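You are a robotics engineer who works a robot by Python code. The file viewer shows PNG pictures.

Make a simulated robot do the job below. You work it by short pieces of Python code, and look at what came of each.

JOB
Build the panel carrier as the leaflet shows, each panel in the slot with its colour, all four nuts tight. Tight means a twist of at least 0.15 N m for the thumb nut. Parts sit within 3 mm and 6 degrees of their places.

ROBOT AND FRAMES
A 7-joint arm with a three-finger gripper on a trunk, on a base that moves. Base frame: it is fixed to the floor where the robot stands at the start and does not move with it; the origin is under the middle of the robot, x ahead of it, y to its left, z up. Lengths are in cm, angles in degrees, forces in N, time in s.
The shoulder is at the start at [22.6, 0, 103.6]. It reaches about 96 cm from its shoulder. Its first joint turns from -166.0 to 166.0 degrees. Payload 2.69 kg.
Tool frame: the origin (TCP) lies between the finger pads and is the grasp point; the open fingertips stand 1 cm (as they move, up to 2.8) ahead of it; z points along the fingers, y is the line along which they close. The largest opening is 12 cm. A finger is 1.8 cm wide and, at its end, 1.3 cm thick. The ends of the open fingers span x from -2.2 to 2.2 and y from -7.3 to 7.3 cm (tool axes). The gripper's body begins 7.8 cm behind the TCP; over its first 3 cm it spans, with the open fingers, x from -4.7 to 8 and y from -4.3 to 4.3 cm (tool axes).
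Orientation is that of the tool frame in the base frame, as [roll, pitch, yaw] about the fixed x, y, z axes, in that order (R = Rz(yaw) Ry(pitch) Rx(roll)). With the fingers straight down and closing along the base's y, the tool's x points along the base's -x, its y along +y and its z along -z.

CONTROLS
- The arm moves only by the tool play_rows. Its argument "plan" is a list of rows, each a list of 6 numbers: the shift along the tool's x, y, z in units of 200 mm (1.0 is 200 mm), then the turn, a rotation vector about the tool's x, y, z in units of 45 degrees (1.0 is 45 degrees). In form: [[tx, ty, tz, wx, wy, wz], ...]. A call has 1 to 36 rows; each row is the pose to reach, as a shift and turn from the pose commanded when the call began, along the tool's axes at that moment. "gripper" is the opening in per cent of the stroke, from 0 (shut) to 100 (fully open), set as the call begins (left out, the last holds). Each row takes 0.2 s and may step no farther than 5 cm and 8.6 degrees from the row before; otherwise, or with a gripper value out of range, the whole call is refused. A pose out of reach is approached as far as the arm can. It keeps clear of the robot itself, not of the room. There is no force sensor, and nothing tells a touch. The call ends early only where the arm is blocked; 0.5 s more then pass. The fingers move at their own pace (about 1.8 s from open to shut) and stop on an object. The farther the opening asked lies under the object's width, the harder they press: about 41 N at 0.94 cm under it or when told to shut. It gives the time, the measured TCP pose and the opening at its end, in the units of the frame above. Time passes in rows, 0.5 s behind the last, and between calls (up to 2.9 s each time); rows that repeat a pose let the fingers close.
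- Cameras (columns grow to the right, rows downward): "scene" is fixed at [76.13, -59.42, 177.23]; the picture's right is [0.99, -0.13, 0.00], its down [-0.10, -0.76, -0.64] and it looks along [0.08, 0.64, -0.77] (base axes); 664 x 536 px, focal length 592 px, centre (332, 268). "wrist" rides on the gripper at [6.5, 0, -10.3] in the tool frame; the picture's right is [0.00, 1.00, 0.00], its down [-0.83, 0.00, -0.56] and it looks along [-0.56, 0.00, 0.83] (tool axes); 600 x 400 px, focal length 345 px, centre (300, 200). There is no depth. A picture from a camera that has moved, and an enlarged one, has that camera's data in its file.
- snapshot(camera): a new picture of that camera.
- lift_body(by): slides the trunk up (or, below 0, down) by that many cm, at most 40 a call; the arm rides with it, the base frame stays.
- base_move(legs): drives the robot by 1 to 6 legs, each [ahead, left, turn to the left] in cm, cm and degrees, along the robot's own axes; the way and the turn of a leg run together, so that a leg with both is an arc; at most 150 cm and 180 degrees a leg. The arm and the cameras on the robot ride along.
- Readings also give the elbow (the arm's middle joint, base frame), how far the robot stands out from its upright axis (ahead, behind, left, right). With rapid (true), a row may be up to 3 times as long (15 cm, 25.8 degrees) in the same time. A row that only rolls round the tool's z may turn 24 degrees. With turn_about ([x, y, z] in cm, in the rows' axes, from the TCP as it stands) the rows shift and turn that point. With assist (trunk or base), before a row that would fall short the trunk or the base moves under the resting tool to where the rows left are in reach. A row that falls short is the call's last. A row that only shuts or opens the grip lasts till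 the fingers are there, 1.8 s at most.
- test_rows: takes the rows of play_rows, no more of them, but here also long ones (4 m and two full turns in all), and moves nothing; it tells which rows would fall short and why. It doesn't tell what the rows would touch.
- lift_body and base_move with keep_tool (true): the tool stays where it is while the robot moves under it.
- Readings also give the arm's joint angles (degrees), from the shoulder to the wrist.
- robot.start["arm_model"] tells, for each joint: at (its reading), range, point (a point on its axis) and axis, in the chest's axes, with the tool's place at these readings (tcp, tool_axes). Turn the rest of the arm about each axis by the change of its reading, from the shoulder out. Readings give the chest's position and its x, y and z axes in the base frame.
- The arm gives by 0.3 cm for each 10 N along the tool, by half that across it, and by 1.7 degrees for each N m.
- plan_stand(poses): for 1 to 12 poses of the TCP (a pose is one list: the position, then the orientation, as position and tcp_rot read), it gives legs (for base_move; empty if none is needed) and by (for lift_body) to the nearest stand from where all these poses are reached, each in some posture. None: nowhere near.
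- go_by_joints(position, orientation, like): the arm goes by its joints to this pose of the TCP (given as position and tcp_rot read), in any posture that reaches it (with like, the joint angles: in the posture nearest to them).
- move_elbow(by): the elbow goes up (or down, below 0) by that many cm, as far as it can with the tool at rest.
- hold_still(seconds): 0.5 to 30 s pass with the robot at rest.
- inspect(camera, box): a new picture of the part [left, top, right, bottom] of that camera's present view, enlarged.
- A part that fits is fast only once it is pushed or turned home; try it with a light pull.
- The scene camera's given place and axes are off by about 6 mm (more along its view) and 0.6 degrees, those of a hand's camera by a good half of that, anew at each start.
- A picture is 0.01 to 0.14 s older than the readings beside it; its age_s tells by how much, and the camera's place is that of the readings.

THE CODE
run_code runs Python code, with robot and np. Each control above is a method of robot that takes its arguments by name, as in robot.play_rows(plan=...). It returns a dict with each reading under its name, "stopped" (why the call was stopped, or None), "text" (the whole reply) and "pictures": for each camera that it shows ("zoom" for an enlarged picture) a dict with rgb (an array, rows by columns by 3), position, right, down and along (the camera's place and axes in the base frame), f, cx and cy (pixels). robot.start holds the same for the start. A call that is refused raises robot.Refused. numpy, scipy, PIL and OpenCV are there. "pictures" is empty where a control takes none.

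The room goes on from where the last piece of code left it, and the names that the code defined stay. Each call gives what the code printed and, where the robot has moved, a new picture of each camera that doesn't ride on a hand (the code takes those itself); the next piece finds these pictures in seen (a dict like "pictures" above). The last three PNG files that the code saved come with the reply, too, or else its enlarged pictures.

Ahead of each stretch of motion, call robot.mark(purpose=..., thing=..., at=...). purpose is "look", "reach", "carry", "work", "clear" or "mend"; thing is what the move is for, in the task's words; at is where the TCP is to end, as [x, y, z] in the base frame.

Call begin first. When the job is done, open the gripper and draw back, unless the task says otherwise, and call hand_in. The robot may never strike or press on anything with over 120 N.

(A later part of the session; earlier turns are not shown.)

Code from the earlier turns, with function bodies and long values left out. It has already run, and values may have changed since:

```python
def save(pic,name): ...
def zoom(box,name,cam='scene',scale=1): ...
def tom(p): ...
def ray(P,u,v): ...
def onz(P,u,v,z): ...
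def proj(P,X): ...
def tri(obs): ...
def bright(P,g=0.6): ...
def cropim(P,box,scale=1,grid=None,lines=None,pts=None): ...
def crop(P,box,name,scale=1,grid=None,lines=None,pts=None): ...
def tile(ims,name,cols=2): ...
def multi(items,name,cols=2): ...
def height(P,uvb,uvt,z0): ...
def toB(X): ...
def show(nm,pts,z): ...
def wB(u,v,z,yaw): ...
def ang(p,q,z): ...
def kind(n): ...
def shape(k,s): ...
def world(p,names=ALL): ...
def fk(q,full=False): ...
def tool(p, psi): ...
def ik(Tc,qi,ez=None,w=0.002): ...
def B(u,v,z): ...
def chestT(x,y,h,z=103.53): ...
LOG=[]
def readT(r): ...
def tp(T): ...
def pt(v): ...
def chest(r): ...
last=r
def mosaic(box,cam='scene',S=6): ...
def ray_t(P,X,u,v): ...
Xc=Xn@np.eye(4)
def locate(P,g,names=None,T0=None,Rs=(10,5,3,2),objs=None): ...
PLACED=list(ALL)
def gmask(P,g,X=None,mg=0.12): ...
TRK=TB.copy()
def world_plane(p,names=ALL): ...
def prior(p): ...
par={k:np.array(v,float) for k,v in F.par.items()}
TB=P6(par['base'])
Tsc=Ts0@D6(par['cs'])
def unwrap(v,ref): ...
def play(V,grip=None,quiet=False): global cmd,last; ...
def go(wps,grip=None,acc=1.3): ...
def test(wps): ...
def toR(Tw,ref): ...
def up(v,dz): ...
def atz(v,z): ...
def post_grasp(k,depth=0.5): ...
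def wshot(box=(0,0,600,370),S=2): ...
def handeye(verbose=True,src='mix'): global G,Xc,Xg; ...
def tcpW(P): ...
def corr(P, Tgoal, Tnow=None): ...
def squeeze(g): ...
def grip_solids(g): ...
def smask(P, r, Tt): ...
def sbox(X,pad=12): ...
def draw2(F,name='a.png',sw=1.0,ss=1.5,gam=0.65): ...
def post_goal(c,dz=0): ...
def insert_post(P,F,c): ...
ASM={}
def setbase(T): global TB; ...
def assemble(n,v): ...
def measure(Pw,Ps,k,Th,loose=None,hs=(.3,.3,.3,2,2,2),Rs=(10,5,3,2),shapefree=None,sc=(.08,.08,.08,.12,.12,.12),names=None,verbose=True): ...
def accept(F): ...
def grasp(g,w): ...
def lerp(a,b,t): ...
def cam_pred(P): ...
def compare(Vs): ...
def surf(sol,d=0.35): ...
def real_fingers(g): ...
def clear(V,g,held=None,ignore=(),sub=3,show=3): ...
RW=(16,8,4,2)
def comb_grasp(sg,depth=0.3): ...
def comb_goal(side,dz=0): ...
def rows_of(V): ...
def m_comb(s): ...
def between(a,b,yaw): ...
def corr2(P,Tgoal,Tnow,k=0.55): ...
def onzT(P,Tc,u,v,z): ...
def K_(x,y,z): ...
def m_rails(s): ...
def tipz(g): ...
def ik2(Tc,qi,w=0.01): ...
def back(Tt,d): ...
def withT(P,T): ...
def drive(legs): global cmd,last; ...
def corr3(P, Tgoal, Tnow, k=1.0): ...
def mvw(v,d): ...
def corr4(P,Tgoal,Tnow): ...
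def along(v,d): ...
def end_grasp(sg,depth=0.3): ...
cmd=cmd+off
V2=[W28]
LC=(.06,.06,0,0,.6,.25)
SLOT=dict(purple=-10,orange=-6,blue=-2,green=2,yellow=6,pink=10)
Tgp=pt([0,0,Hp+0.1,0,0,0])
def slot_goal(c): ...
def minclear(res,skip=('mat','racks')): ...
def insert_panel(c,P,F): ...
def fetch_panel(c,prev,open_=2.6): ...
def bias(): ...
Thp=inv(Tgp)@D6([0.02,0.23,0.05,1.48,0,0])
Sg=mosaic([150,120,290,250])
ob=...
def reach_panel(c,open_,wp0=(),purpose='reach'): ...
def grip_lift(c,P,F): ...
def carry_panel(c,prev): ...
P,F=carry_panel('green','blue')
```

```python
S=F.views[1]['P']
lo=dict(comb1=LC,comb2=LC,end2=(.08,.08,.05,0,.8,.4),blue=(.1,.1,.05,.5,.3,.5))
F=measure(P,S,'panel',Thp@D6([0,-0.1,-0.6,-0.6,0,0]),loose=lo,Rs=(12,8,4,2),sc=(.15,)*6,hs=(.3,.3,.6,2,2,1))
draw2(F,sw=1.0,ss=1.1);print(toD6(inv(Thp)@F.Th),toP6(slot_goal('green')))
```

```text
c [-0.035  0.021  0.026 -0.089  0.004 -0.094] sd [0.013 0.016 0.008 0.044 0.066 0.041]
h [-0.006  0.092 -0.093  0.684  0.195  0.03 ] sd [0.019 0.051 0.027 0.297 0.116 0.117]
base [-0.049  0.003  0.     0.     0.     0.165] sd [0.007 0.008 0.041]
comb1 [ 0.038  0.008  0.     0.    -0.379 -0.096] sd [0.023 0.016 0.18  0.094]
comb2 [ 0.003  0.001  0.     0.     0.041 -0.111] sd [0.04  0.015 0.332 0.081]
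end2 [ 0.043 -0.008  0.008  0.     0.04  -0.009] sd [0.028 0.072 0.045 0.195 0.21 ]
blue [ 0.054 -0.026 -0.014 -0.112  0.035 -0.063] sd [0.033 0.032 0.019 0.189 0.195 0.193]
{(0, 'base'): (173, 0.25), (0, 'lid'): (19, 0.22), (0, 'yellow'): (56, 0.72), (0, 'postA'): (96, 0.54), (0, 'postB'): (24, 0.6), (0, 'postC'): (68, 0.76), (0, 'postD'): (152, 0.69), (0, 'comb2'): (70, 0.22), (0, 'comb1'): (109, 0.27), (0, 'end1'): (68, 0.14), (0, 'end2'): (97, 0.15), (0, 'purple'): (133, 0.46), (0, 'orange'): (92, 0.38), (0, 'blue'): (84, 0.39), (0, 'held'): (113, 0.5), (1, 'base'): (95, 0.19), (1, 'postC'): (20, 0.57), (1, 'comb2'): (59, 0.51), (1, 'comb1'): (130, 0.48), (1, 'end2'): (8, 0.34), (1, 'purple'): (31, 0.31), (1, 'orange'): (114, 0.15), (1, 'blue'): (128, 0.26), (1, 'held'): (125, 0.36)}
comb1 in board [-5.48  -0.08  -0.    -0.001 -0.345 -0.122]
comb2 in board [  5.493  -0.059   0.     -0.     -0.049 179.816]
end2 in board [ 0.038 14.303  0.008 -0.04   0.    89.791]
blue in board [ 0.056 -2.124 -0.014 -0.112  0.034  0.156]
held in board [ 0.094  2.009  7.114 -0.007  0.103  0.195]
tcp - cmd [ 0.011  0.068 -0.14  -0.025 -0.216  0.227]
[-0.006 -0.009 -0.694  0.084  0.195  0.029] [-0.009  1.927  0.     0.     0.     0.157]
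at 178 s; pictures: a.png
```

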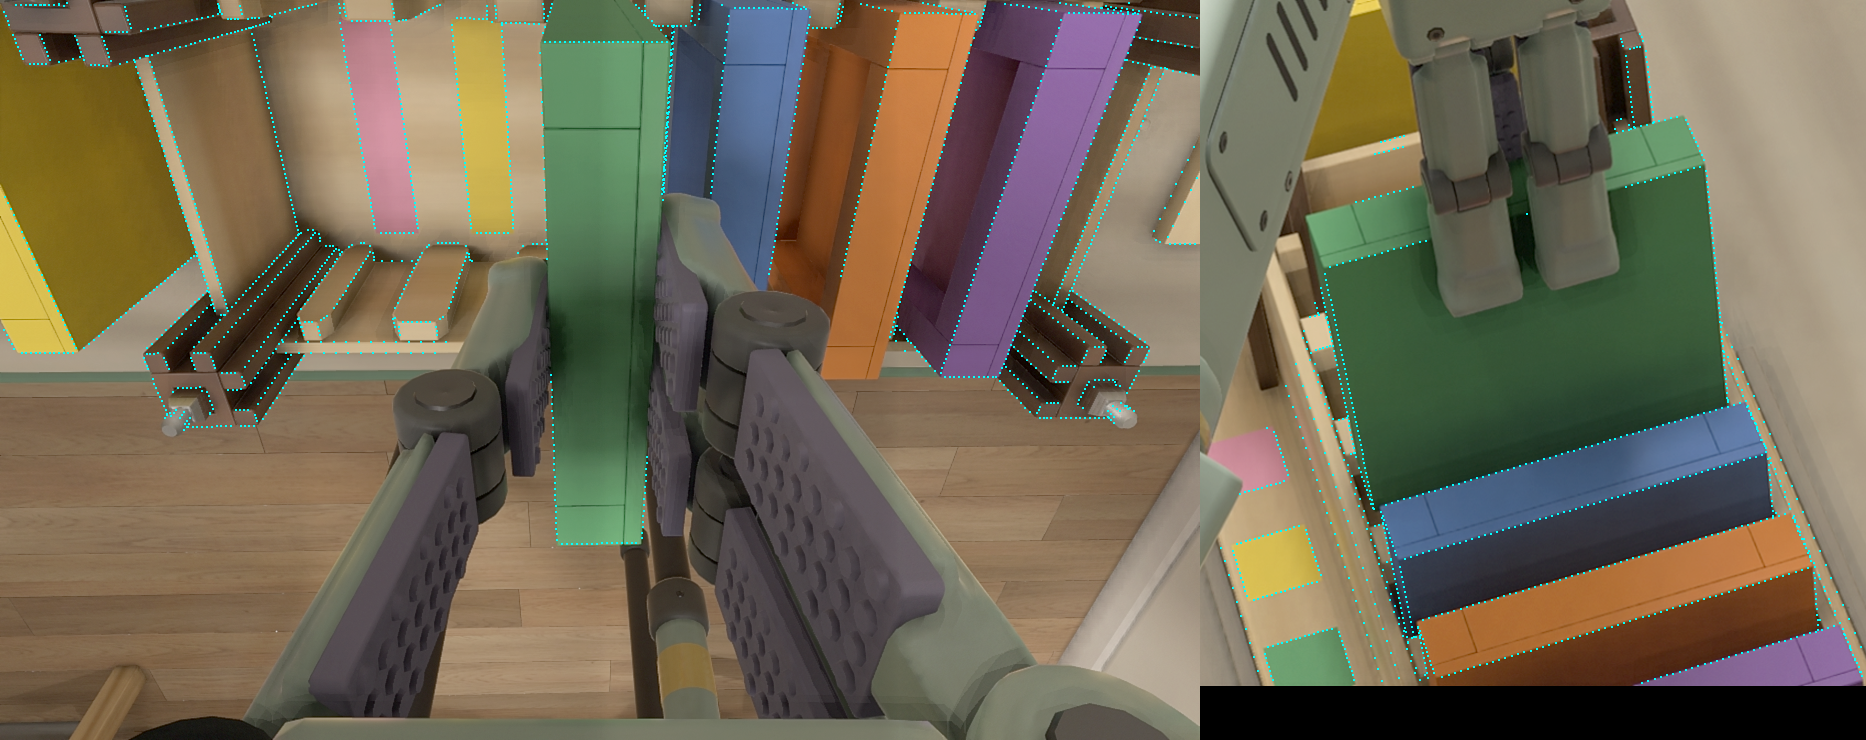

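```python
def insert_panel(c,P,F):
    accept(F);V2.append(P);Th=F.Th;goal=slot_goal(c);z0=toP6(inv(TB)@F.To)[2]
    g=corr2(P,TB@goal@inv(Th),F.Tt,0.4);print(g-cmd)
    z1=min(7.5,cmd[2]-g[2]-0.2)
    go([(up(g,z1),0.45,0.05),(up(g,z1-1.1),0.6,0),(up(g,1.2),2.0,0),(up(g,-0.05),0.8,0)])
    P=wshot()
    F=measure(P,None,'panel',Th,loose=dict(base=(.04,.04,0,0,0,.1),comb1=LC,comb2=LC),Rs=(12,6,3,2),sc=(.15,)*6,hs=(.1,.1,.3,1.5,1,1))
    draw2(F,'b.png',sw=1.0)
    accept(F);V2.append(P);v=toP6(inv(TB)@F.To);assemble(c,[v[0],v[1],0,0,0,v[5]])
    return F,v
F,v=insert_panel('green',P,F)
```

```text
[-0.07  -0.045 -7.131  0.001 -0.152 -0.01 ]
rows 8 t 180.6 cmd [70.704 10.345 96.191 -1.476 -0.423 13.129] err [-0.024 -0.105 -0.061 -0.012 -0.237  0.167] gap 1.88 q [79.6, 105.4, -67.5, 132.4, -64.5, 96.5, 56.8] elb [55.15, -21.97, 114.71]
c [-0.047 -0.015  0.082 -0.018  0.024 -0.099] sd [0.03  0.036 0.007 0.045 0.065 0.075]
h [-0.061  0.002  0.006  0.023  0.34  -0.   ] sd [0.044 0.048 0.034 0.28  0.238 0.111]
base [-0.005 -0.011  0.     0.     0.    -0.012] sd [0.031 0.035 0.074]
comb1 [-0.023 -0.008  0.     0.     0.3    0.053] sd [0.033 0.015 0.243 0.141]
comb2 [-0.007  0.001  0.     0.    -0.052  0.052] sd [0.028 0.011 0.235 0.052]
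{(0, 'base'): (169, 0.26), (0, 'yellow'): (8, 0.26), (0, 'postA'): (13, 0.72), (0, 'postC'): (34, 0.2), (0, 'postD'): (220, 0.98), (0, 'comb2'): (178, 0.32), (0, 'comb1'): (107, 0.24), (0, 'end2'): (98, 0.53), (0, 'purple'): (63, 0.99), (0, 'orange'): (127, 0.33), (0, 'blue'): (98, 0.2), (0, 'held'): (112, 0.29)}
comb1 in board [-5.503 -0.089 -0.    -0.    -0.045 -0.069]
comb2 in board [  5.5    -0.06    0.     -0.      0.003 179.868]
held in board [-0.181  1.936 -0.042  0.012  0.333  0.189]
tcp - cmd [-0.128 -0.023 -0.121 -0.003 -0.171  0.218]
at 181 s; pictures: scene, b.png
```

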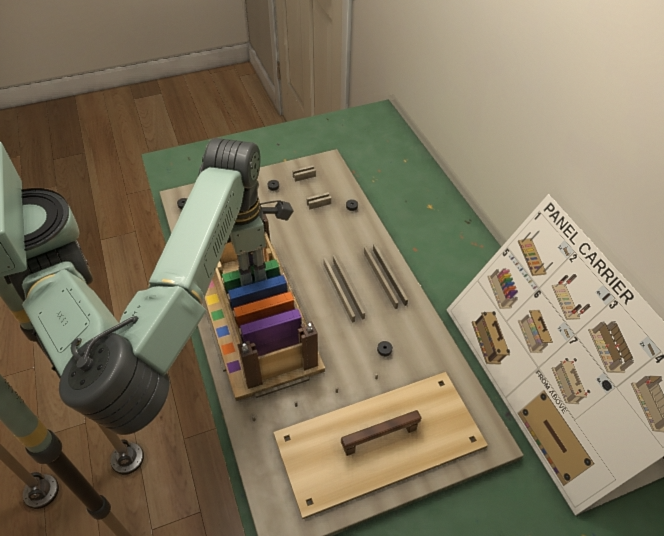

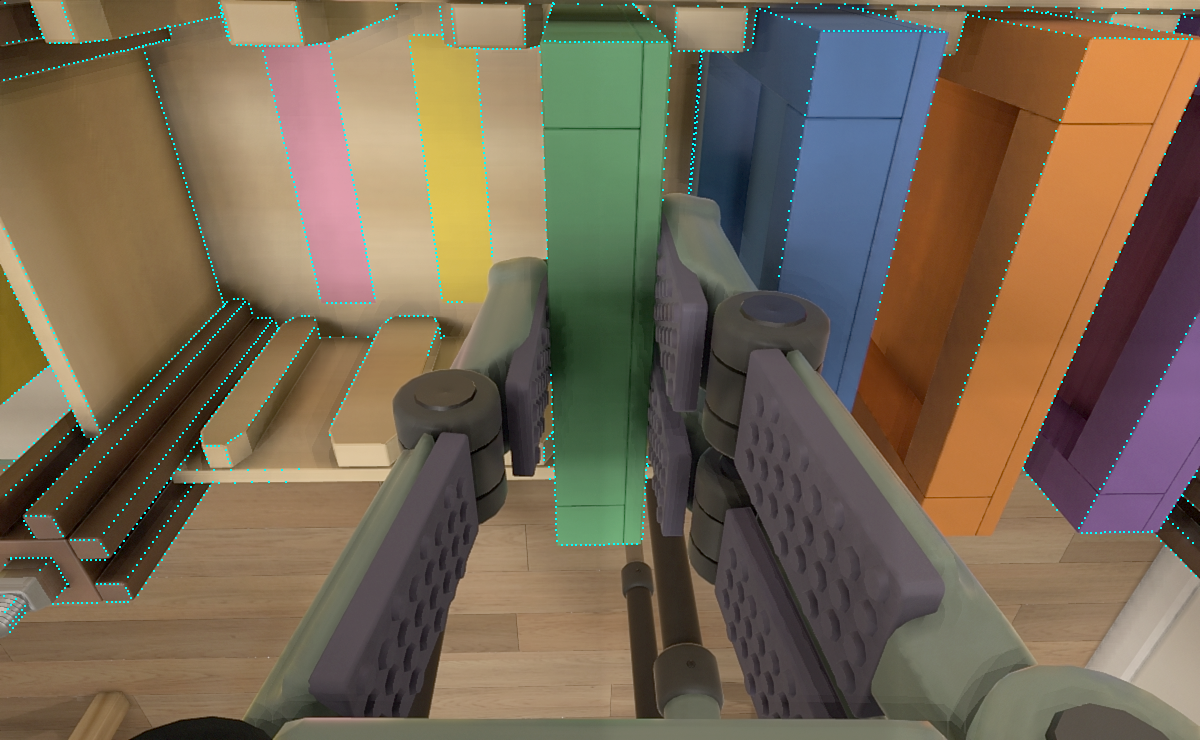

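```python
import inspect as _i
np.set_printoptions(precision=3,suppress=True,linewidth=160)
for k,v in par.items(): print(k,v)
print('Thp',toD6(Thp) if 0 else Thp);print('Tgp',Tgp);print(PLACED);print({k:toP6(v) for k,v in ASM.items()})
print('Xc',Xc); print(last.keys())
r=robot.snapshot(camera='scene');from PIL import Image
Image.fromarray(r['pictures']['scene']['rgb']).resize((1328,1072),Image.BICUBIC).save('a.png')
```

```text
s_base [ 5.492 14.195  0.419 10.907 -9.003  7.442 15.949  1.368  4.     0.894  3.99  -8.69  -6.499  1.096 12.037]
s_post [ 0.985  0.48   0.385  1.685 10.35 ]
s_comb [ 0.3   13.115  7.174  0.09   0.126  0.305  1.     0.942  0.64   0.608  4.    12.195]
s_end [0.3   4.41  7.17  0.09  0.126 0.3  ]
s_panel [ 5.071  0.962 10.093]
s_lid [ 7.287 15.97   0.842  5.493 14.176  0.497  0.9    6.8    3.2    4.4  ]
s_nut [1.383 0.404 1.462 0.344]
base [71.678  8.467 85.275  0.     0.    12.983]
postA [69.538 -6.645 85.275  0.     0.    12.547]
postB [ 80.187  -4.181  85.275   0.      0.    104.181]
postC [  73.859   23.56    85.275    0.       0.    -167.717]
postD [ 63.052  21.104  85.275   0.      0.    -76.311]
comb1 [66.335  7.144 85.275  0.01  -0.044 12.914]
comb2 [  77.05     9.644   85.275   -0.001    0.003 -167.149]
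end1 [ 74.879  -5.419  85.275   0.      0.    103.083]
end2 [ 68.502  22.413  85.283  -0.039  -0.009 102.774]
lid [ 89.734 -19.467  83.907   0.      0.    103.057]
cs [-0.337  0.26   0.478  0.28   0.667  0.338]
cw [ 0.005  0.338  0.277 -0.237  0.323  0.067]
yellow [67.615 27.395 83.907  0.     0.    13.075]
blue [72.209  6.41  85.261 -0.116  0.008 13.139]
pink [65.766 35.4   83.907  0.     0.    13.147]
purple [73.978 -1.331 85.267 -0.154  0.021 12.69 ]
orange [73.063  2.468 85.263 -0.129 -0.027 12.965]
green [71.067 10.314 85.275  0.     0.    13.172]
nut1 [56.673 40.836 83.907  0.     0.    21.969]
nut2 [77.024 44.334 83.907  0.     0.    16.809]
nut3 [93.944 35.384 83.907  0.     0.     4.381]
nut4 [93.87  -2.654 83.907  0.     0.    21.469]
zm [83.907]
w0 [ 0.01   0.18  -0.127  0.108 -0.003 -0.024]
w1 [-0.031  0.078 -0.129 -0.037  0.053  0.02 ]
Thp [[ 1.     0.     0.     0.02 ]
 [ 0.    -1.     0.026 -0.23 ]
 [ 0.    -0.026 -1.    10.143]
 [ 0.     0.     0.     1.   ]]
Tgp [[ 1.     0.     0.     0.   ]
 [ 0.    -1.     0.     0.   ]
 [ 0.     0.    -1.    10.193]
 [ 0.     0.     0.     1.   ]]
['base', 'lid', 'yellow', 'pink', 'nut1', 'nut2', 'nut3', 'nut4', 'postA', 'postB', 'postC', 'postD', 'comb2', 'comb1', 'end1', 'end2', 'purple', 'orange', 'blue', 'green']
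{'postA': array([ -5.481, -14.245,   0.   ,   0.   ,   0.   ,  -0.436]), 'postB': array([  5.45 , -14.236,   0.   ,   0.   ,   0.   ,  91.198]), 'postC': array([  5.516,  14.217,   0.   ,   0.   ,   0.   , 179.3  ]), 'postD': array([ -5.566,  14.252,   0.   ,   0.   ,   0.   , -89.294]), 'comb2': array([  5.5  ,  -0.06 ,   0.   ,  -0.   ,   0.003, 179.868]), 'comb1': array([-5.503, -0.089, -0.   , -0.   , -0.045, -0.069]), 'end1': array([  0.  , -14.25,   0.  ,   0.  ,   0.  ,  90.1 ]), 'end2': array([ 0.038, 14.303,  0.008, -0.04 ,  0.   , 89.791]), 'purple': array([  0.04 , -10.065,  -0.008,  -0.146,   0.055,  -0.293]), 'orange': array([ 0.002, -6.157, -0.012, -0.132,  0.003, -0.018]), 'blue': array([ 0.056, -2.124, -0.014, -0.112,  0.034,  0.156]), 'green': array([-0.181,  1.936,  0.   ,  0.   ,  0.   ,  0.189])}
Xc [[  0.01   -0.831  -0.557   6.377]
 [  1.      0.006   0.01   -0.119]
 [ -0.005  -0.557   0.831 -10.445]
 [  0.      0.      0.      1.   ]]
dict_keys(['stopped', 'text', 'time', 'position', 'tcp_rot', 'finger_gap', 'joint angles', 'elbow', "joints allow a turn about the tool's z of", 'trunk travel left (down, up)', 'robot x, y, heading', 'stands out', 'chest position', 'chest axes', 'pictures'])
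at 181 s; pictures: a.png
```

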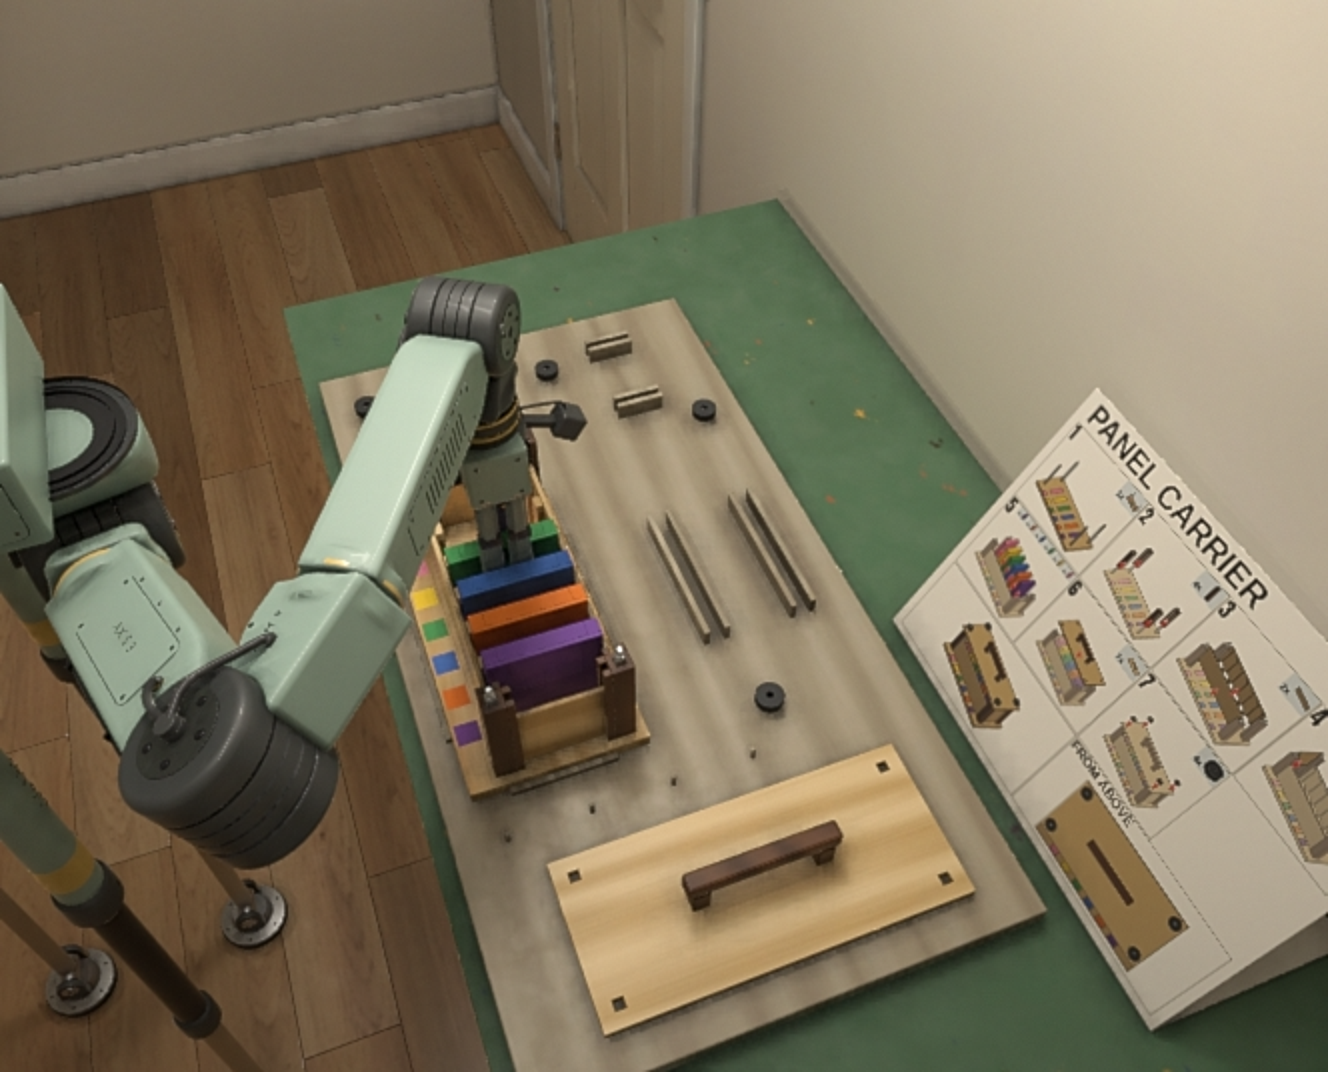

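```python
Thp_old=Thp.copy()
Thp=Thp.copy();Thp[2,3]=9.2;Thp[1,3]=-0.205
g=toR(P6(par['yellow'])@inv(Thp),13)-bias();print(g,bias())
wp0=[(up(cmd,3),2.5,0),(atz(cmd,100.6),4,1.6)]
res=clear(route(cmd,wp0+[(atz(g,100.3),4.4,2.2),(up(g,3.2),2.5,0),(g,1.8,0)]),2.6)
res=clear(route(cmd,wp0+[(atz(g,100.3),4.4,2.2),(up(g,3.2),2.5,0),(g,1.8,0)]),3.2)
res=clear(route(cmd,wp0+[(atz(g,100.3),4.4,2.2),(up(g,3.2),2.5,0),(g,1.8,0)]),4.0)
for l in LOG[-24:]:print(l['t'],l['cmd'],l['gap'])
```

```text
[67.069 27.385 93.225 -1.455 -0.234 13.162] [-0.027 -0.025 -0.113  0.019 -0.141  0.12 ]
clearance: [(('hand', 'yellow'), 0.26, 12), (('hand', 'green'), 0.3, 0), (('hand', 'blue'), 0.4, 1), (('hand', 'postC'), 1.14, 12), (('hand', 'postD'), 1.81, 12), (('hand', 'end2'), 2.07, 11)] rows 13
clearance: [(('hand', 'blue'), 0.1, 1), (('hand', 'yellow'), 0.55, 12), (('hand', 'green'), 0.6, 0), (('hand', 'postC'), 1.14, 12), (('hand', 'end2'), 1.77, 11), (('hand', 'postD'), 1.81, 12)] rows 13
clearance: [(('hand', 'blue'), -0.3, 1), (('hand', 'yellow'), 0.94, 12), (('hand', 'green'), 0.99, 0), (('hand', 'postC'), 1.13, 12), (('hand', 'end2'), 1.37, 11), (('hand', 'postD'), 1.8, 12)] rows 13
124.6 [67.92  22.309 92.144  0.213  0.487 12.989] 2.67
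127.8 [64.255 39.334 94.129 -0.027  0.089 13.335] 2.67
128.7 [64.255 39.334 94.129 -0.027  0.089 13.335] 1.87
133.2 [ 73.471  -1.393 103.299  -0.027   0.089  13.116] 1.87
135.3 [73.507 -1.36  95.508 -1.365 -0.129 13.045] 1.87
135.9 [73.507 -1.36  95.508 -1.365 -0.129 13.045] 2.65
140.2 [63.316 43.329 94.136 -0.04   0.068 13.308] 2.65
141.1 [63.316 43.329 94.136 -0.04   0.068 13.308] 1.85
145.7 [ 72.55    2.529 103.359  -1.354  -0.239  13.113] 1.85
147.6 [72.548  2.565 95.45  -1.45  -0.356 13.123] 1.85
148.4 [72.548  2.565 95.45  -1.45  -0.356 13.123] 2.62
152.0 [66.142 31.348 94.141 -0.036  0.065 13.274] 2.62
153.0 [66.142 31.348 94.141 -0.036  0.065 13.274] 1.84
156.8 [ 71.676   6.441 103.363  -1.35   -0.242  13.09 ] 1.84
158.9 [71.66   6.511 95.442 -1.577 -0.253 13.109] 1.81
159.5 [71.66   6.511 95.442 -1.577 -0.253 13.109] 2.64
163.5 [62.347 47.375 94.185 -0.03   0.053 13.269] 2.64
164.5 [62.347 47.375 94.185 -0.03   0.053 13.269] 1.86
169.0 [ 70.748  10.394 103.358  -1.471  -0.284  13.104] 0.89
172.4 [62.32  47.401 94.138 -1.47  -0.289 13.269] 3.2
173.0 [62.319 47.399 94.19  -1.478 -0.221 13.531] 1.8
174.2 [62.319 47.399 96.79  -1.478 -0.221 13.531] 1.8
178.5 [ 70.774  10.39  103.372  -1.477  -0.271  13.139] 1.88
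180.6 [70.704 10.345 96.191 -1.476 -0.423 13.129] 1.88
at 181 s; pictures: none, as the robot has not moved
```

```python
robot.mark(purpose='clear',thing='green panel',at=list(atz(cmd,100.6)[:3]))
squeeze(2.7)
wp0=[(up(cmd,3),2.5,0),(atz(cmd,100.6),4,1.6)]
P,F=reach_panel('yellow',2.7,wp0)
```

```text
rows 1 t 181.1 cmd [70.704 10.345 96.191 -1.476 -0.423 13.129] err [-0.024 -0.095 -0.071 -0.035 -0.14   0.168] gap 2.69 q [79.6, 105.4, -67.5, 132.4, -64.5, 96.5, 56.8] elb [55.15, -21.97, 114.71]
clearance: [(('hand', 'yellow'), 0.31, 12), (('hand', 'blue'), 0.35, 1), (('hand', 'green'), 0.35, 0), (('hand', 'postC'), 1.14, 12), (('hand', 'postD'), 1.81, 12), (('hand', 'end2'), 2.02, 11)] rows 13
rows 13 t 184.2 cmd [67.069 27.385 93.225 -1.455 -0.234 13.162] err [-0.039 -0.125  0.015  0.041 -0.306  0.135] gap 2.69 q [49.0, 110.6, -75.6, 130.5, -65.6, 88.5, 83.2] elb [67.7, -8.61, 117.36]
c [-0.007  0.03  -0.075  0.021  0.031 -0.081] sd [0.013 0.017 0.018 0.041 0.058 0.075]
base [0.012 0.011 0.    0.    0.    0.001] sd [0.037 0.025 0.081]
yellow [ 0.026  0.015  0.     0.134  0.    -0.043] sd [0.016 0.072 0.405 0.122]
{(0, 'base'): (151, 0.3), (0, 'yellow'): (163, 0.48), (0, 'pink'): (190, 0.29), (0, 'postC'): (139, 0.86), (0, 'comb2'): (2, 0.39), (0, 'comb1'): (95, 0.12), (0, 'end2'): (38, 0.95), (0, 'green'): (30, 0.51)}
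yellow in board [ 0.308 19.361 -1.368  0.134  0.     0.048]
tcp - cmd [-0.047 -0.084  0.05   0.018 -0.238  0.157]
goal-now [ 0.047  0.059 -0.164  0.133  0.129 -0.081]
at 184 s; pictures: scene, b.png
```

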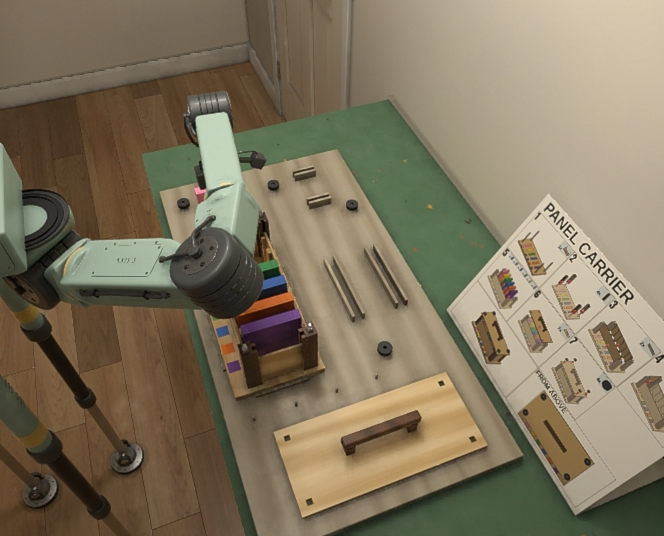

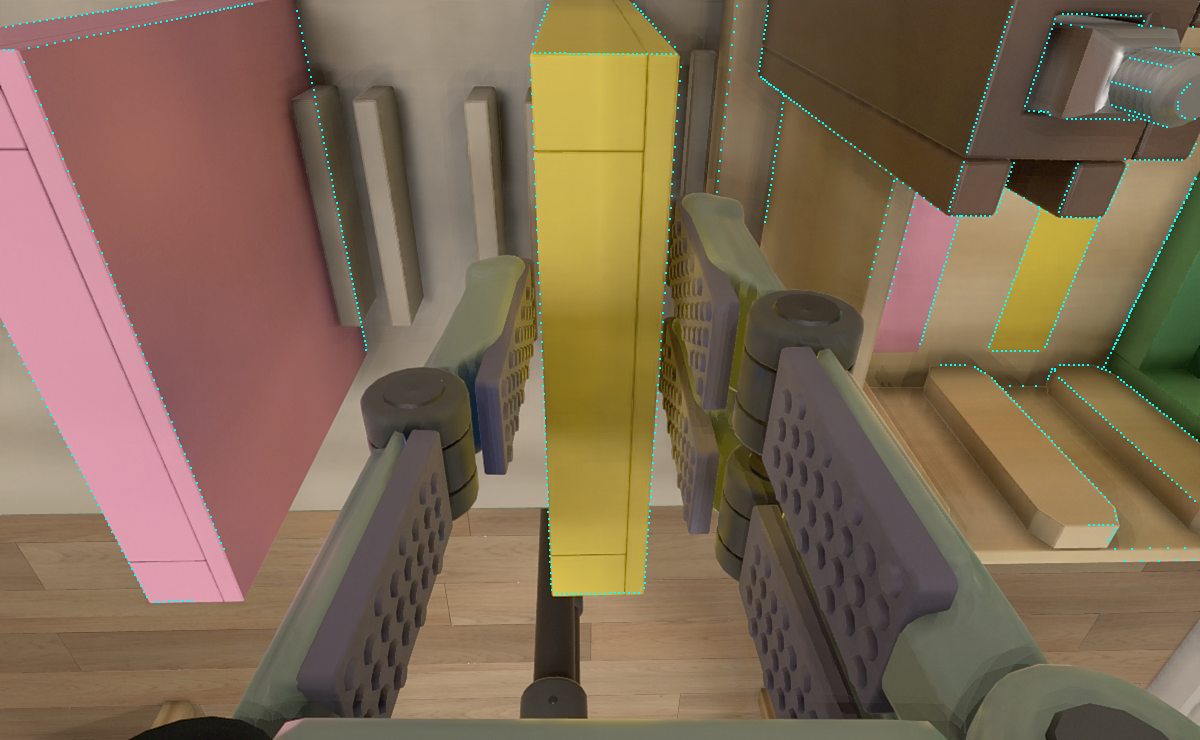

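```python
P,F=grip_lift('yellow',P,F)
```

```text
rows 2 t 184.7 cmd [67.107 27.452 93.1   -1.451 -0.157 13.09 ] err [-0.027 -0.132 -0.09   0.042  0.032  0.112] gap 1.81 q [48.8, 110.4, -76.0, 130.2, -65.5, 88.5, 83.0] elb [67.82, -8.39, 116.99]
rows 5 t 186.0 cmd [67.107 27.452 95.7   -1.451 -0.157 13.09 ] err [ 0.113 -0.192 -0.03   0.042  0.032  0.112] gap 1.81 q [49.3, 111.8, -72.7, 128.3, -62.4, 90.6, 81.9] elb [67.37, -8.31, 117.76]
c [-0.086  0.01  -0.002  0.001 -0.011 -0.03 ] sd [0.049 0.028 0.057 0.068 0.074 0.074]
h [-0.006  0.016 -0.128 -0.032 -0.156 -0.045] sd [0.035 0.03  0.055 0.173 0.203 0.082]
base [-0.025  0.021  0.     0.     0.     0.018] sd [0.074 0.041 0.207]
{(0, 'base'): (41, 0.31), (0, 'pink'): (59, 0.52), (0, 'postC'): (41, 0.18), (0, 'end2'): (47, 0.35), (0, 'held'): (102, 0.12)}
held in board [ 0.351 19.376  1.097  0.07   0.106 -0.037]
tcp - cmd [ 0.005 -0.067  0.005  0.055  0.062  0.129]
[-0.006  0.016 -0.128 -0.032 -0.156 -0.045]
at 186 s; pictures: scene, b.png
```

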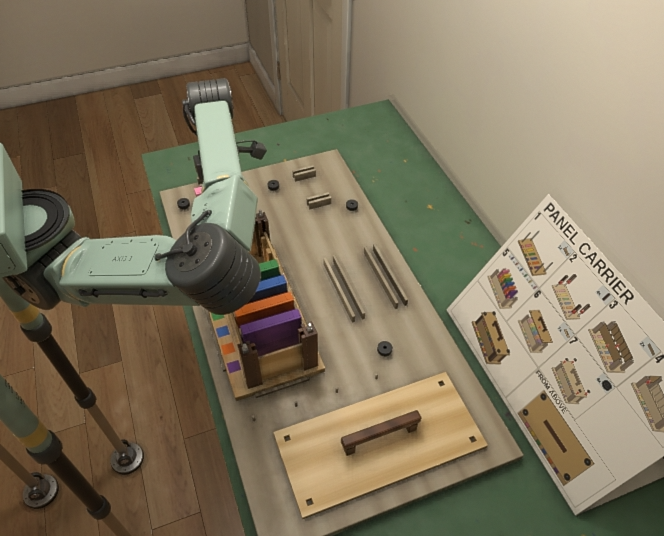

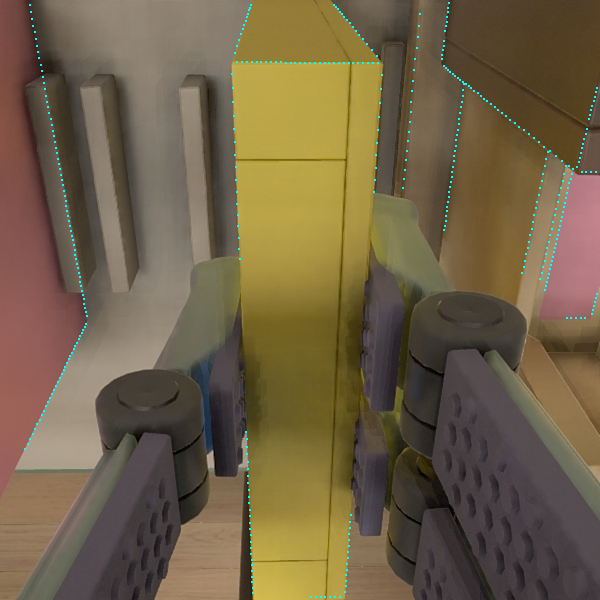

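```python
P,F=carry_panel('yellow','green')
```

```text
clearance: [(('held', 'racks'), 0.74, 0), (('held', 'comb2'), 0.74, 12), (('held', 'comb1'), 0.76, 12), (('held', 'base'), 1.47, 6), (('hand', 'postC'), 1.84, 2), (('hand', 'postD'), 1.88, 0)] rows 13
rows 13 t 189.0 cmd [ 69.857  14.258 102.409  -1.445  -0.208  13.199] err [ 0.083 -0.338 -0.099  0.014  0.178  0.105] gap 1.81 q [70.6, 106.6, -59.0, 126.6, -57.8, 104.4, 64.0] elb [59.28, -18.46, 115.61]
c [-0.03  -0.01   0.077 -0.08  -0.04  -0.039] sd [0.013 0.016 0.011 0.061 0.068 0.045]
h [ 0.046  0.099 -0.001  0.49  -0.32  -0.009] sd [0.022 0.025 0.019 0.145 0.131 0.107]
base [0.004 0.012 0.    0.    0.    0.037] sd [0.009 0.009 0.048]
comb1 [ 0.005  0.019  0.     0.    -0.128 -0.082] sd [0.031 0.02  0.257 0.139]
comb2 [ 0.01  -0.002  0.     0.     0.042 -0.106] sd [0.04  0.016 0.323 0.117]
end2 [ 0.011 -0.008 -0.001  0.     0.024  0.047] sd [0.029 0.071 0.049 0.219 0.203]
green [ 0.067 -0.001 -0.029 -0.201  0.039 -0.004] sd [0.037 0.063 0.02  0.357 0.212 0.223]
{(0, 'base'): (85, 0.27), (0, 'pink'): (27, 0.13), (0, 'postA'): (31, 0.7), (0, 'postC'): (63, 0.98), (0, 'postD'): (126, 0.47), (0, 'comb2'): (51, 0.23), (0, 'comb1'): (53, 0.23), (0, 'end1'): (5, 0.97), (0, 'end2'): (96, 0.17), (0, 'purple'): (69, 0.55), (0, 'orange'): (138, 0.35), (0, 'blue'): (89, 0.44), (0, 'green'): (64, 0.33), (0, 'held'): (113, 0.47), (1, 'base'): (42, 0.26), (1, 'postC'): (7, 0.21), (1, 'comb2'): (67, 0.47), (1, 'comb1'): (52, 0.62), (1, 'orange'): (38, 0.23), (1, 'blue'): (115, 0.21), (1, 'green'): (121, 0.34), (1, 'held'): (93, 0.15)}
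comb1 in board [-5.498 -0.07  -0.    -0.    -0.173 -0.151]
comb2 in board [  5.49   -0.058   0.     -0.     -0.04  179.762]
end2 in board [ 0.047 14.313  0.006 -0.064  0.    89.838]
green in board [-0.113  1.936 -0.029 -0.201  0.039  0.185]
held in board [ 0.004  5.962  7.745  0.497 -0.025  0.08 ]
tcp - cmd [-0.025 -0.091 -0.183 -0.05   0.121  0.123]
goal [0.009 5.926 0.    0.    0.    0.148]
at 189 s; pictures: scene, a.png
```

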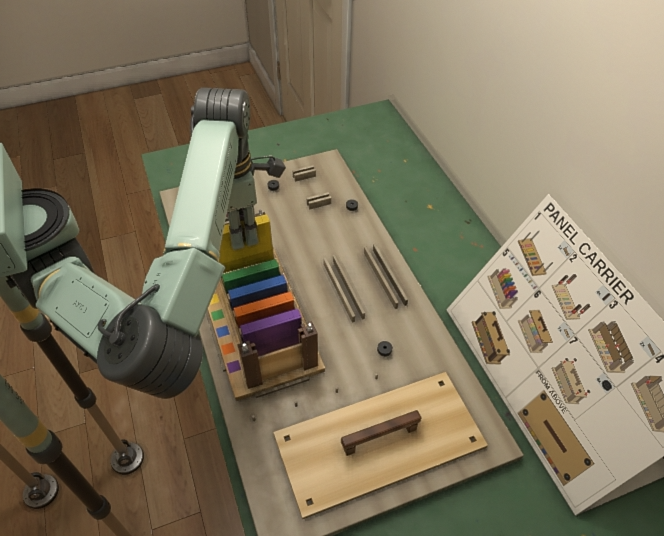

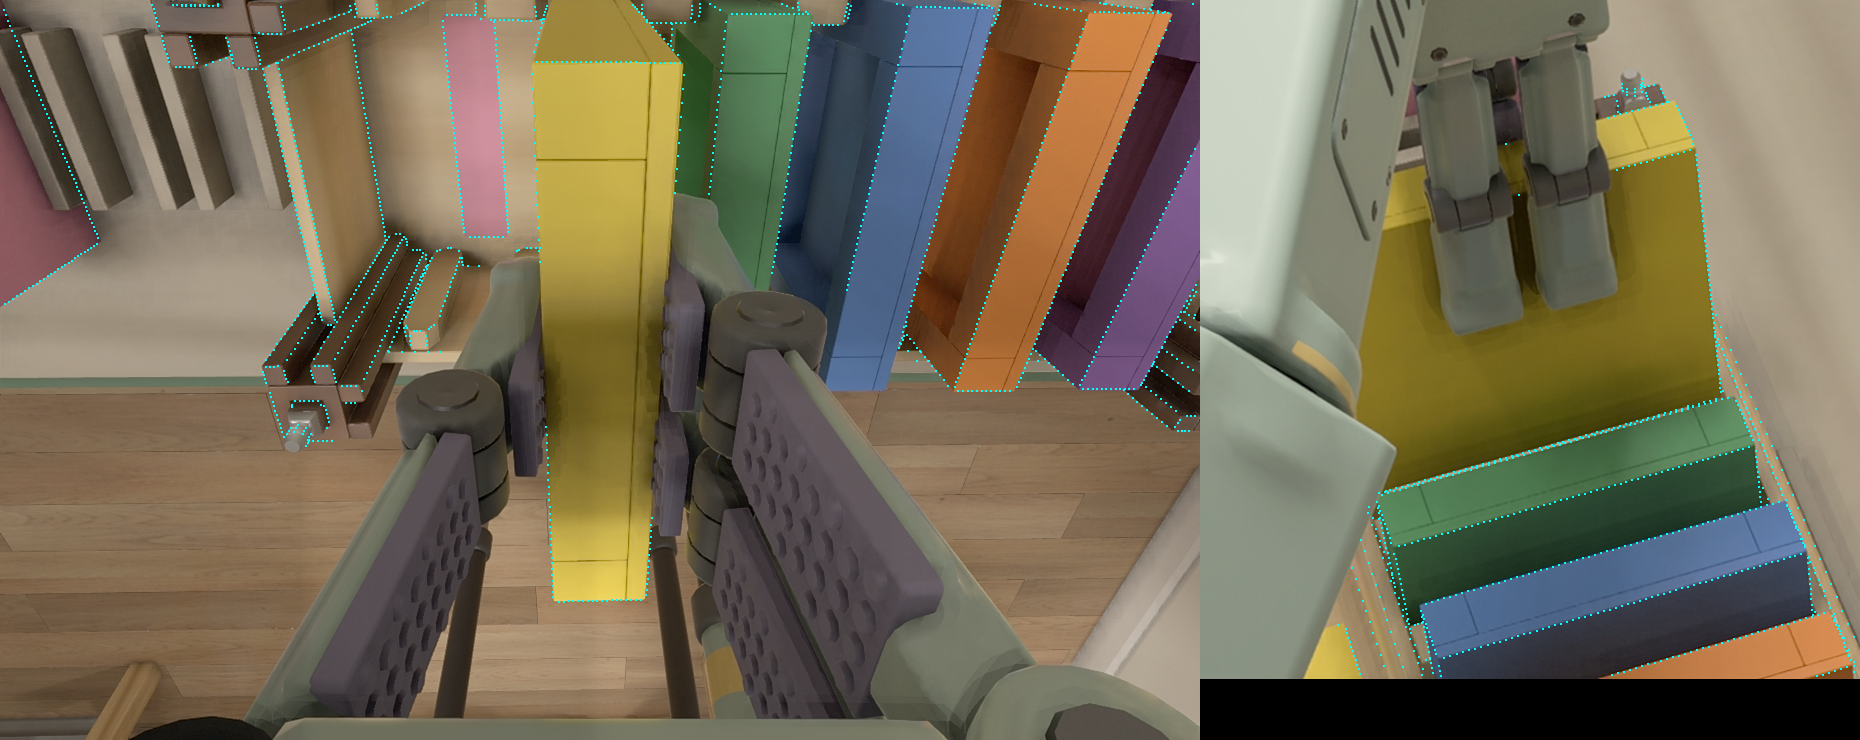

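```python
F,v=insert_panel('yellow',P,F);print(v)
```

```text
[ 0.013  0.033 -7.793 -0.518  0.046 -0.027]
rows 8 t 190.9 cmd [69.87  14.29  94.566 -1.963 -0.163 13.172] err [-0.02  -0.21   0.114 -0.029 -0.103  0.132] gap 1.81 q [71.2, 102.1, -68.7, 133.6, -67.2, 98.3, 65.7] elb [59.81, -19.46, 112.53]
c [ 0.052 -0.09   0.104 -0.117  0.137 -0.053] sd [0.04  0.039 0.006 0.056 0.06  0.086]
h [-0.066 -0.003 -0.049 -0.024  0.305 -0.002] sd [0.059 0.079 0.036 0.455 0.306 0.108]
base [ 0.004 -0.006  0.     0.     0.    -0.026] sd [0.039 0.039 0.084]
comb1 [-0.     0.003  0.     0.     0.036  0.006] sd [0.049 0.048 0.545 0.218]
comb2 [-0.    -0.008  0.     0.    -0.221  0.062] sd [0.033 0.009 0.261 0.056]
{(0, 'base'): (80, 0.52), (0, 'postC'): (91, 0.47), (0, 'postD'): (148, 0.62), (0, 'comb2'): (181, 0.36), (0, 'comb1'): (6, 0.43), (0, 'end2'): (132, 0.45), (0, 'orange'): (26, 1.48), (0, 'blue'): (98, 0.38), (0, 'green'): (80, 0.38), (0, 'held'): (103, 0.45)}
comb1 in board [-5.499 -0.067 -0.    -0.    -0.137 -0.146]
comb2 in board [  5.49   -0.05    0.      0.001   0.181 179.824]
held in board [ 0.045  5.956 -0.019 -0.145  0.078  0.106]
tcp - cmd [ 0.025 -0.017 -0.055 -0.088 -0.262  0.147]
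[ 0.045  5.956 -0.019 -0.145  0.078  0.106]
at 191 s; pictures: scene, b.png
```

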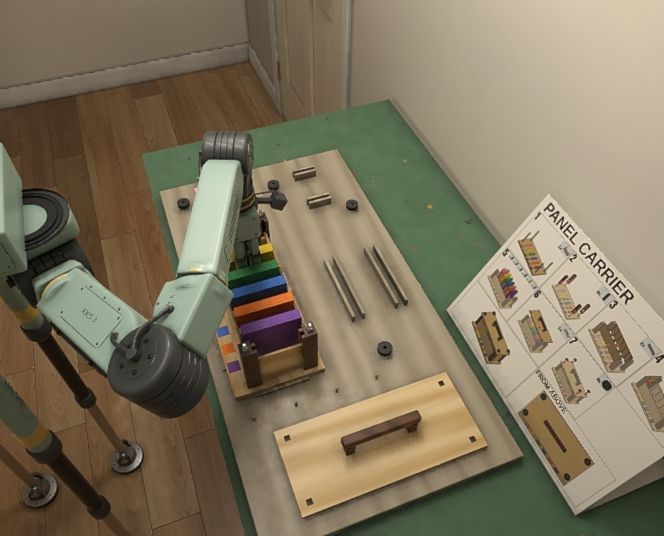

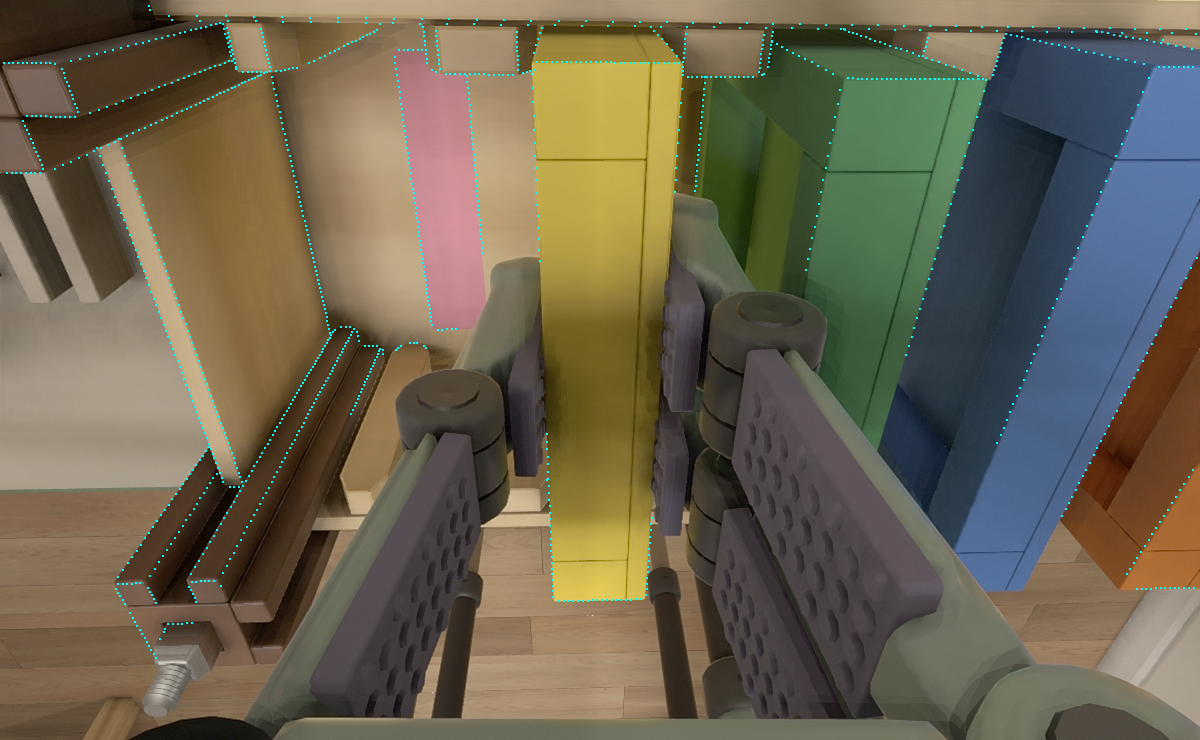

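```python
Thp=Thp@D6([0,0.09,0,0.45,0,0])
robot.mark(purpose='clear',thing='yellow panel',at=list(atz(cmd,100.6)[:3]))
squeeze(2.65)
wp0=[(up(cmd,3.8),2.5,0),(atz(cmd,100.6),4,1.4)]
P,F=reach_panel('pink',2.7,wp0)
```

```text
rows 1 t 191.4 cmd [69.87  14.29  94.566 -1.963 -0.163 13.172] err [ 0.11  -0.09  -0.186 -0.052 -0.006  0.134] gap 2.69 q [71.2, 102.1, -68.8, 133.7, -67.2, 98.2, 65.7] elb [60.09, -19.41, 112.71]
clearance: [(('hand', 'green'), 0.28, 2), (('hand', 'yellow'), 0.3, 0), (('hand', 'pink'), 0.31, 13), (('hand', 'postC'), 2.04, 7), (('hand', 'postD'), 2.06, 7), (('hand', 'comb2'), 2.29, 0)] rows 14
rows 14 t 194.7 cmd [65.188 35.382 93.206 -1.847 -0.339 13.208] err [-0.058 -0.142 -0.066 -0.146  0.074  0.096] gap 2.69 q [32.2, 108.0, -78.0, 123.6, -68.3, 91.6, 92.9] elb [71.92, 0.71, 115.72]
c [ 0.029  0.006  0.005  0.042  0.06  -0.027] sd [0.087 0.082 0.023 0.097 0.106 0.11 ]
base [-0.034  0.013  0.     0.     0.    -0.135] sd [0.095 0.083 0.181]
pink [ 0.02  -0.005  0.     0.252  0.    -0.153] sd [0.087 0.092 0.379 0.159]
{(0, 'base'): (38, 1.27), (0, 'pink'): (145, 0.5), (0, 'postC'): (32, 0.31), (0, 'postD'): (83, 0.45), (0, 'end2'): (49, 0.31)}
pink in board [ 0.277 27.549 -1.368  0.252  0.001  0.135]
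tcp - cmd [-0.029 -0.034 -0.044 -0.018 -0.012  0.091]
goal-now [ 0.038 -0.046 -0.051  0.235 -0.067 -0.098]
at 195 s; pictures: scene, b.png
```

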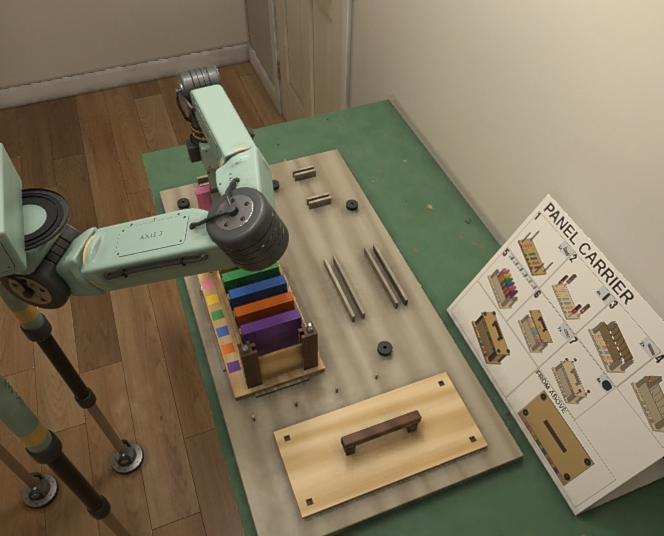

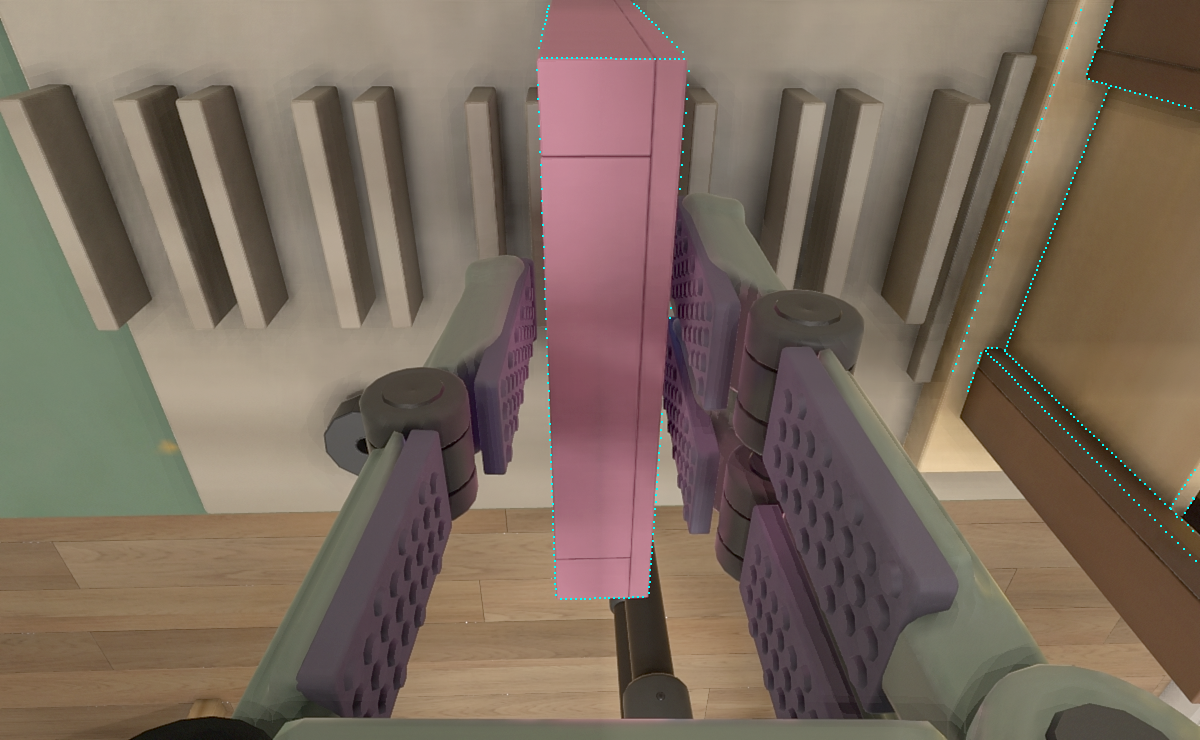

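```python
P,F=grip_lift('pink',P,F)
d=toD6(inv(Thp)@F.Th)
assert last['finger_gap']>1.7 and abs(d[2])<0.3
P,F=carry_panel('pink','yellow')
```

```text
rows 2 t 195.2 cmd [65.216 35.376 93.166 -1.852 -0.433 13.12 ] err [-0.086 -0.136 -0.026 -0.141  0.168  0.183] gap 1.78 q [32.2, 108.0, -78.0, 123.6, -68.3, 91.6, 92.9] elb [71.92, 0.71, 115.72]
rows 5 t 196.6 cmd [65.216 35.376 95.766 -1.852 -0.433 13.12 ] err [-0.016 -0.216 -0.086 -0.141  0.168  0.183] gap 1.78 q [32.5, 109.7, -75.1, 121.9, -65.3, 93.6, 92.1] elb [71.59, 0.36, 116.64]
c [ 0.023 -0.009  0.01   0.     0.006  0.004] sd [0.059 0.045 0.071 0.079 0.079 0.079]
h [-0.005 -0.055 -0.16  -0.344  0.009  0.013] sd [0.041 0.037 0.056 0.218 0.24  0.093]
base [0. 0. 0. 0. 0. 0.] sd [0.15 0.15 0.4 ]
{(0, 'nut1'): (13, 0.39), (0, 'held'): (99, 0.25)}
held in board [ 0.255 27.517  1.086 -0.369  0.153  0.022]
tcp - cmd [-0.057 -0.026 -0.039 -0.079  0.093  0.092]
[-0.005 -0.055 -0.16  -0.344  0.009  0.013]
clearance: [(('held', 'comb2'), 0.74, 13), (('held', 'comb1'), 0.76, 13), (('held', 'base'), 1.48, 9), (('held', 'postC'), 1.55, 11), (('held', 'postD'), 1.57, 11), (('held', 'yellow'), 2.08, 13)] rows 14
rows 14 t 199.9 cmd [ 68.954  18.158 102.409  -1.842  -0.364  13.156] err [ 0.066 -0.078  0.091 -0.15   0.099  0.147] gap 1.78 q [62.9, 107.2, -59.3, 126.3, -57.9, 104.5, 71.5] elb [62.65, -15.5, 116.33]
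c [-0.013 -0.068  0.069 -0.053 -0.034 -0.038] sd [0.017 0.018 0.016 0.067 0.085 0.067]
h [ 0.046  0.082 -0.324  0.619 -0.08   0.014] sd [0.028 0.035 0.028 0.204 0.159 0.128]
base [-0.01   0.008  0.     0.     0.     0.003] sd [0.014 0.01  0.07 ]
comb1 [-0.     0.004  0.     0.     0.03   0.022] sd [0.049 0.04  0.419 0.231]
comb2 [ 0.008  0.007  0.     0.     0.078 -0.103] sd [0.047 0.018 0.39  0.153]
end2 [ 0.027 -0.006 -0.     0.    -0.067 -0.067] sd [0.025 0.072 0.049 0.194 0.194]
yellow [ 0.051 -0.039 -0.017  0.005  0.05  -0.04 ] sd [0.042 0.055 0.019 0.313 0.228 0.247]
{(0, 'base'): (11, 0.53), (0, 'nut1'): (20, 0.6), (0, 'postC'): (61, 0.49), (0, 'postD'): (27, 0.17), (0, 'comb2'): (36, 0.25), (0, 'comb1'): (12, 0.14), (0, 'end2'): (131, 0.37), (0, 'purple'): (5, 0.07), (0, 'orange'): (75, 0.31), (0, 'blue'): (137, 0.41), (0, 'green'): (96, 0.27), (0, 'yellow'): (65, 0.26), (0, 'held'): (99, 0.53), (1, 'base'): (21, 0.38), (1, 'nut2'): (16, 0.19), (1, 'postC'): (27, 1.03), (1, 'comb2'): (67, 0.5), (1, 'blue'): (44, 0.23), (1, 'green'): (83, 0.17), (1, 'yellow'): (70, 0.3), (1, 'held'): (75, 0.31)}
comb1 in board [-5.499 -0.063 -0.    -0.    -0.107 -0.123]
comb2 in board [  5.482  -0.057   0.      0.      0.103 179.721]
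end2 in board [ 0.053 14.341  0.006  0.003 -0.    89.771]
yellow in board [ 0.096  5.917 -0.017  0.005  0.05   0.066]
held in board [ 0.116 10.118  7.56   0.576  0.114  0.072]
tcp - cmd [ 0.017  0.086 -0.044 -0.117  0.065  0.11 ]
goal [0.024 9.941 0.    0.    0.    0.085]
at 200 s; pictures: scene, b.png, a.png
```

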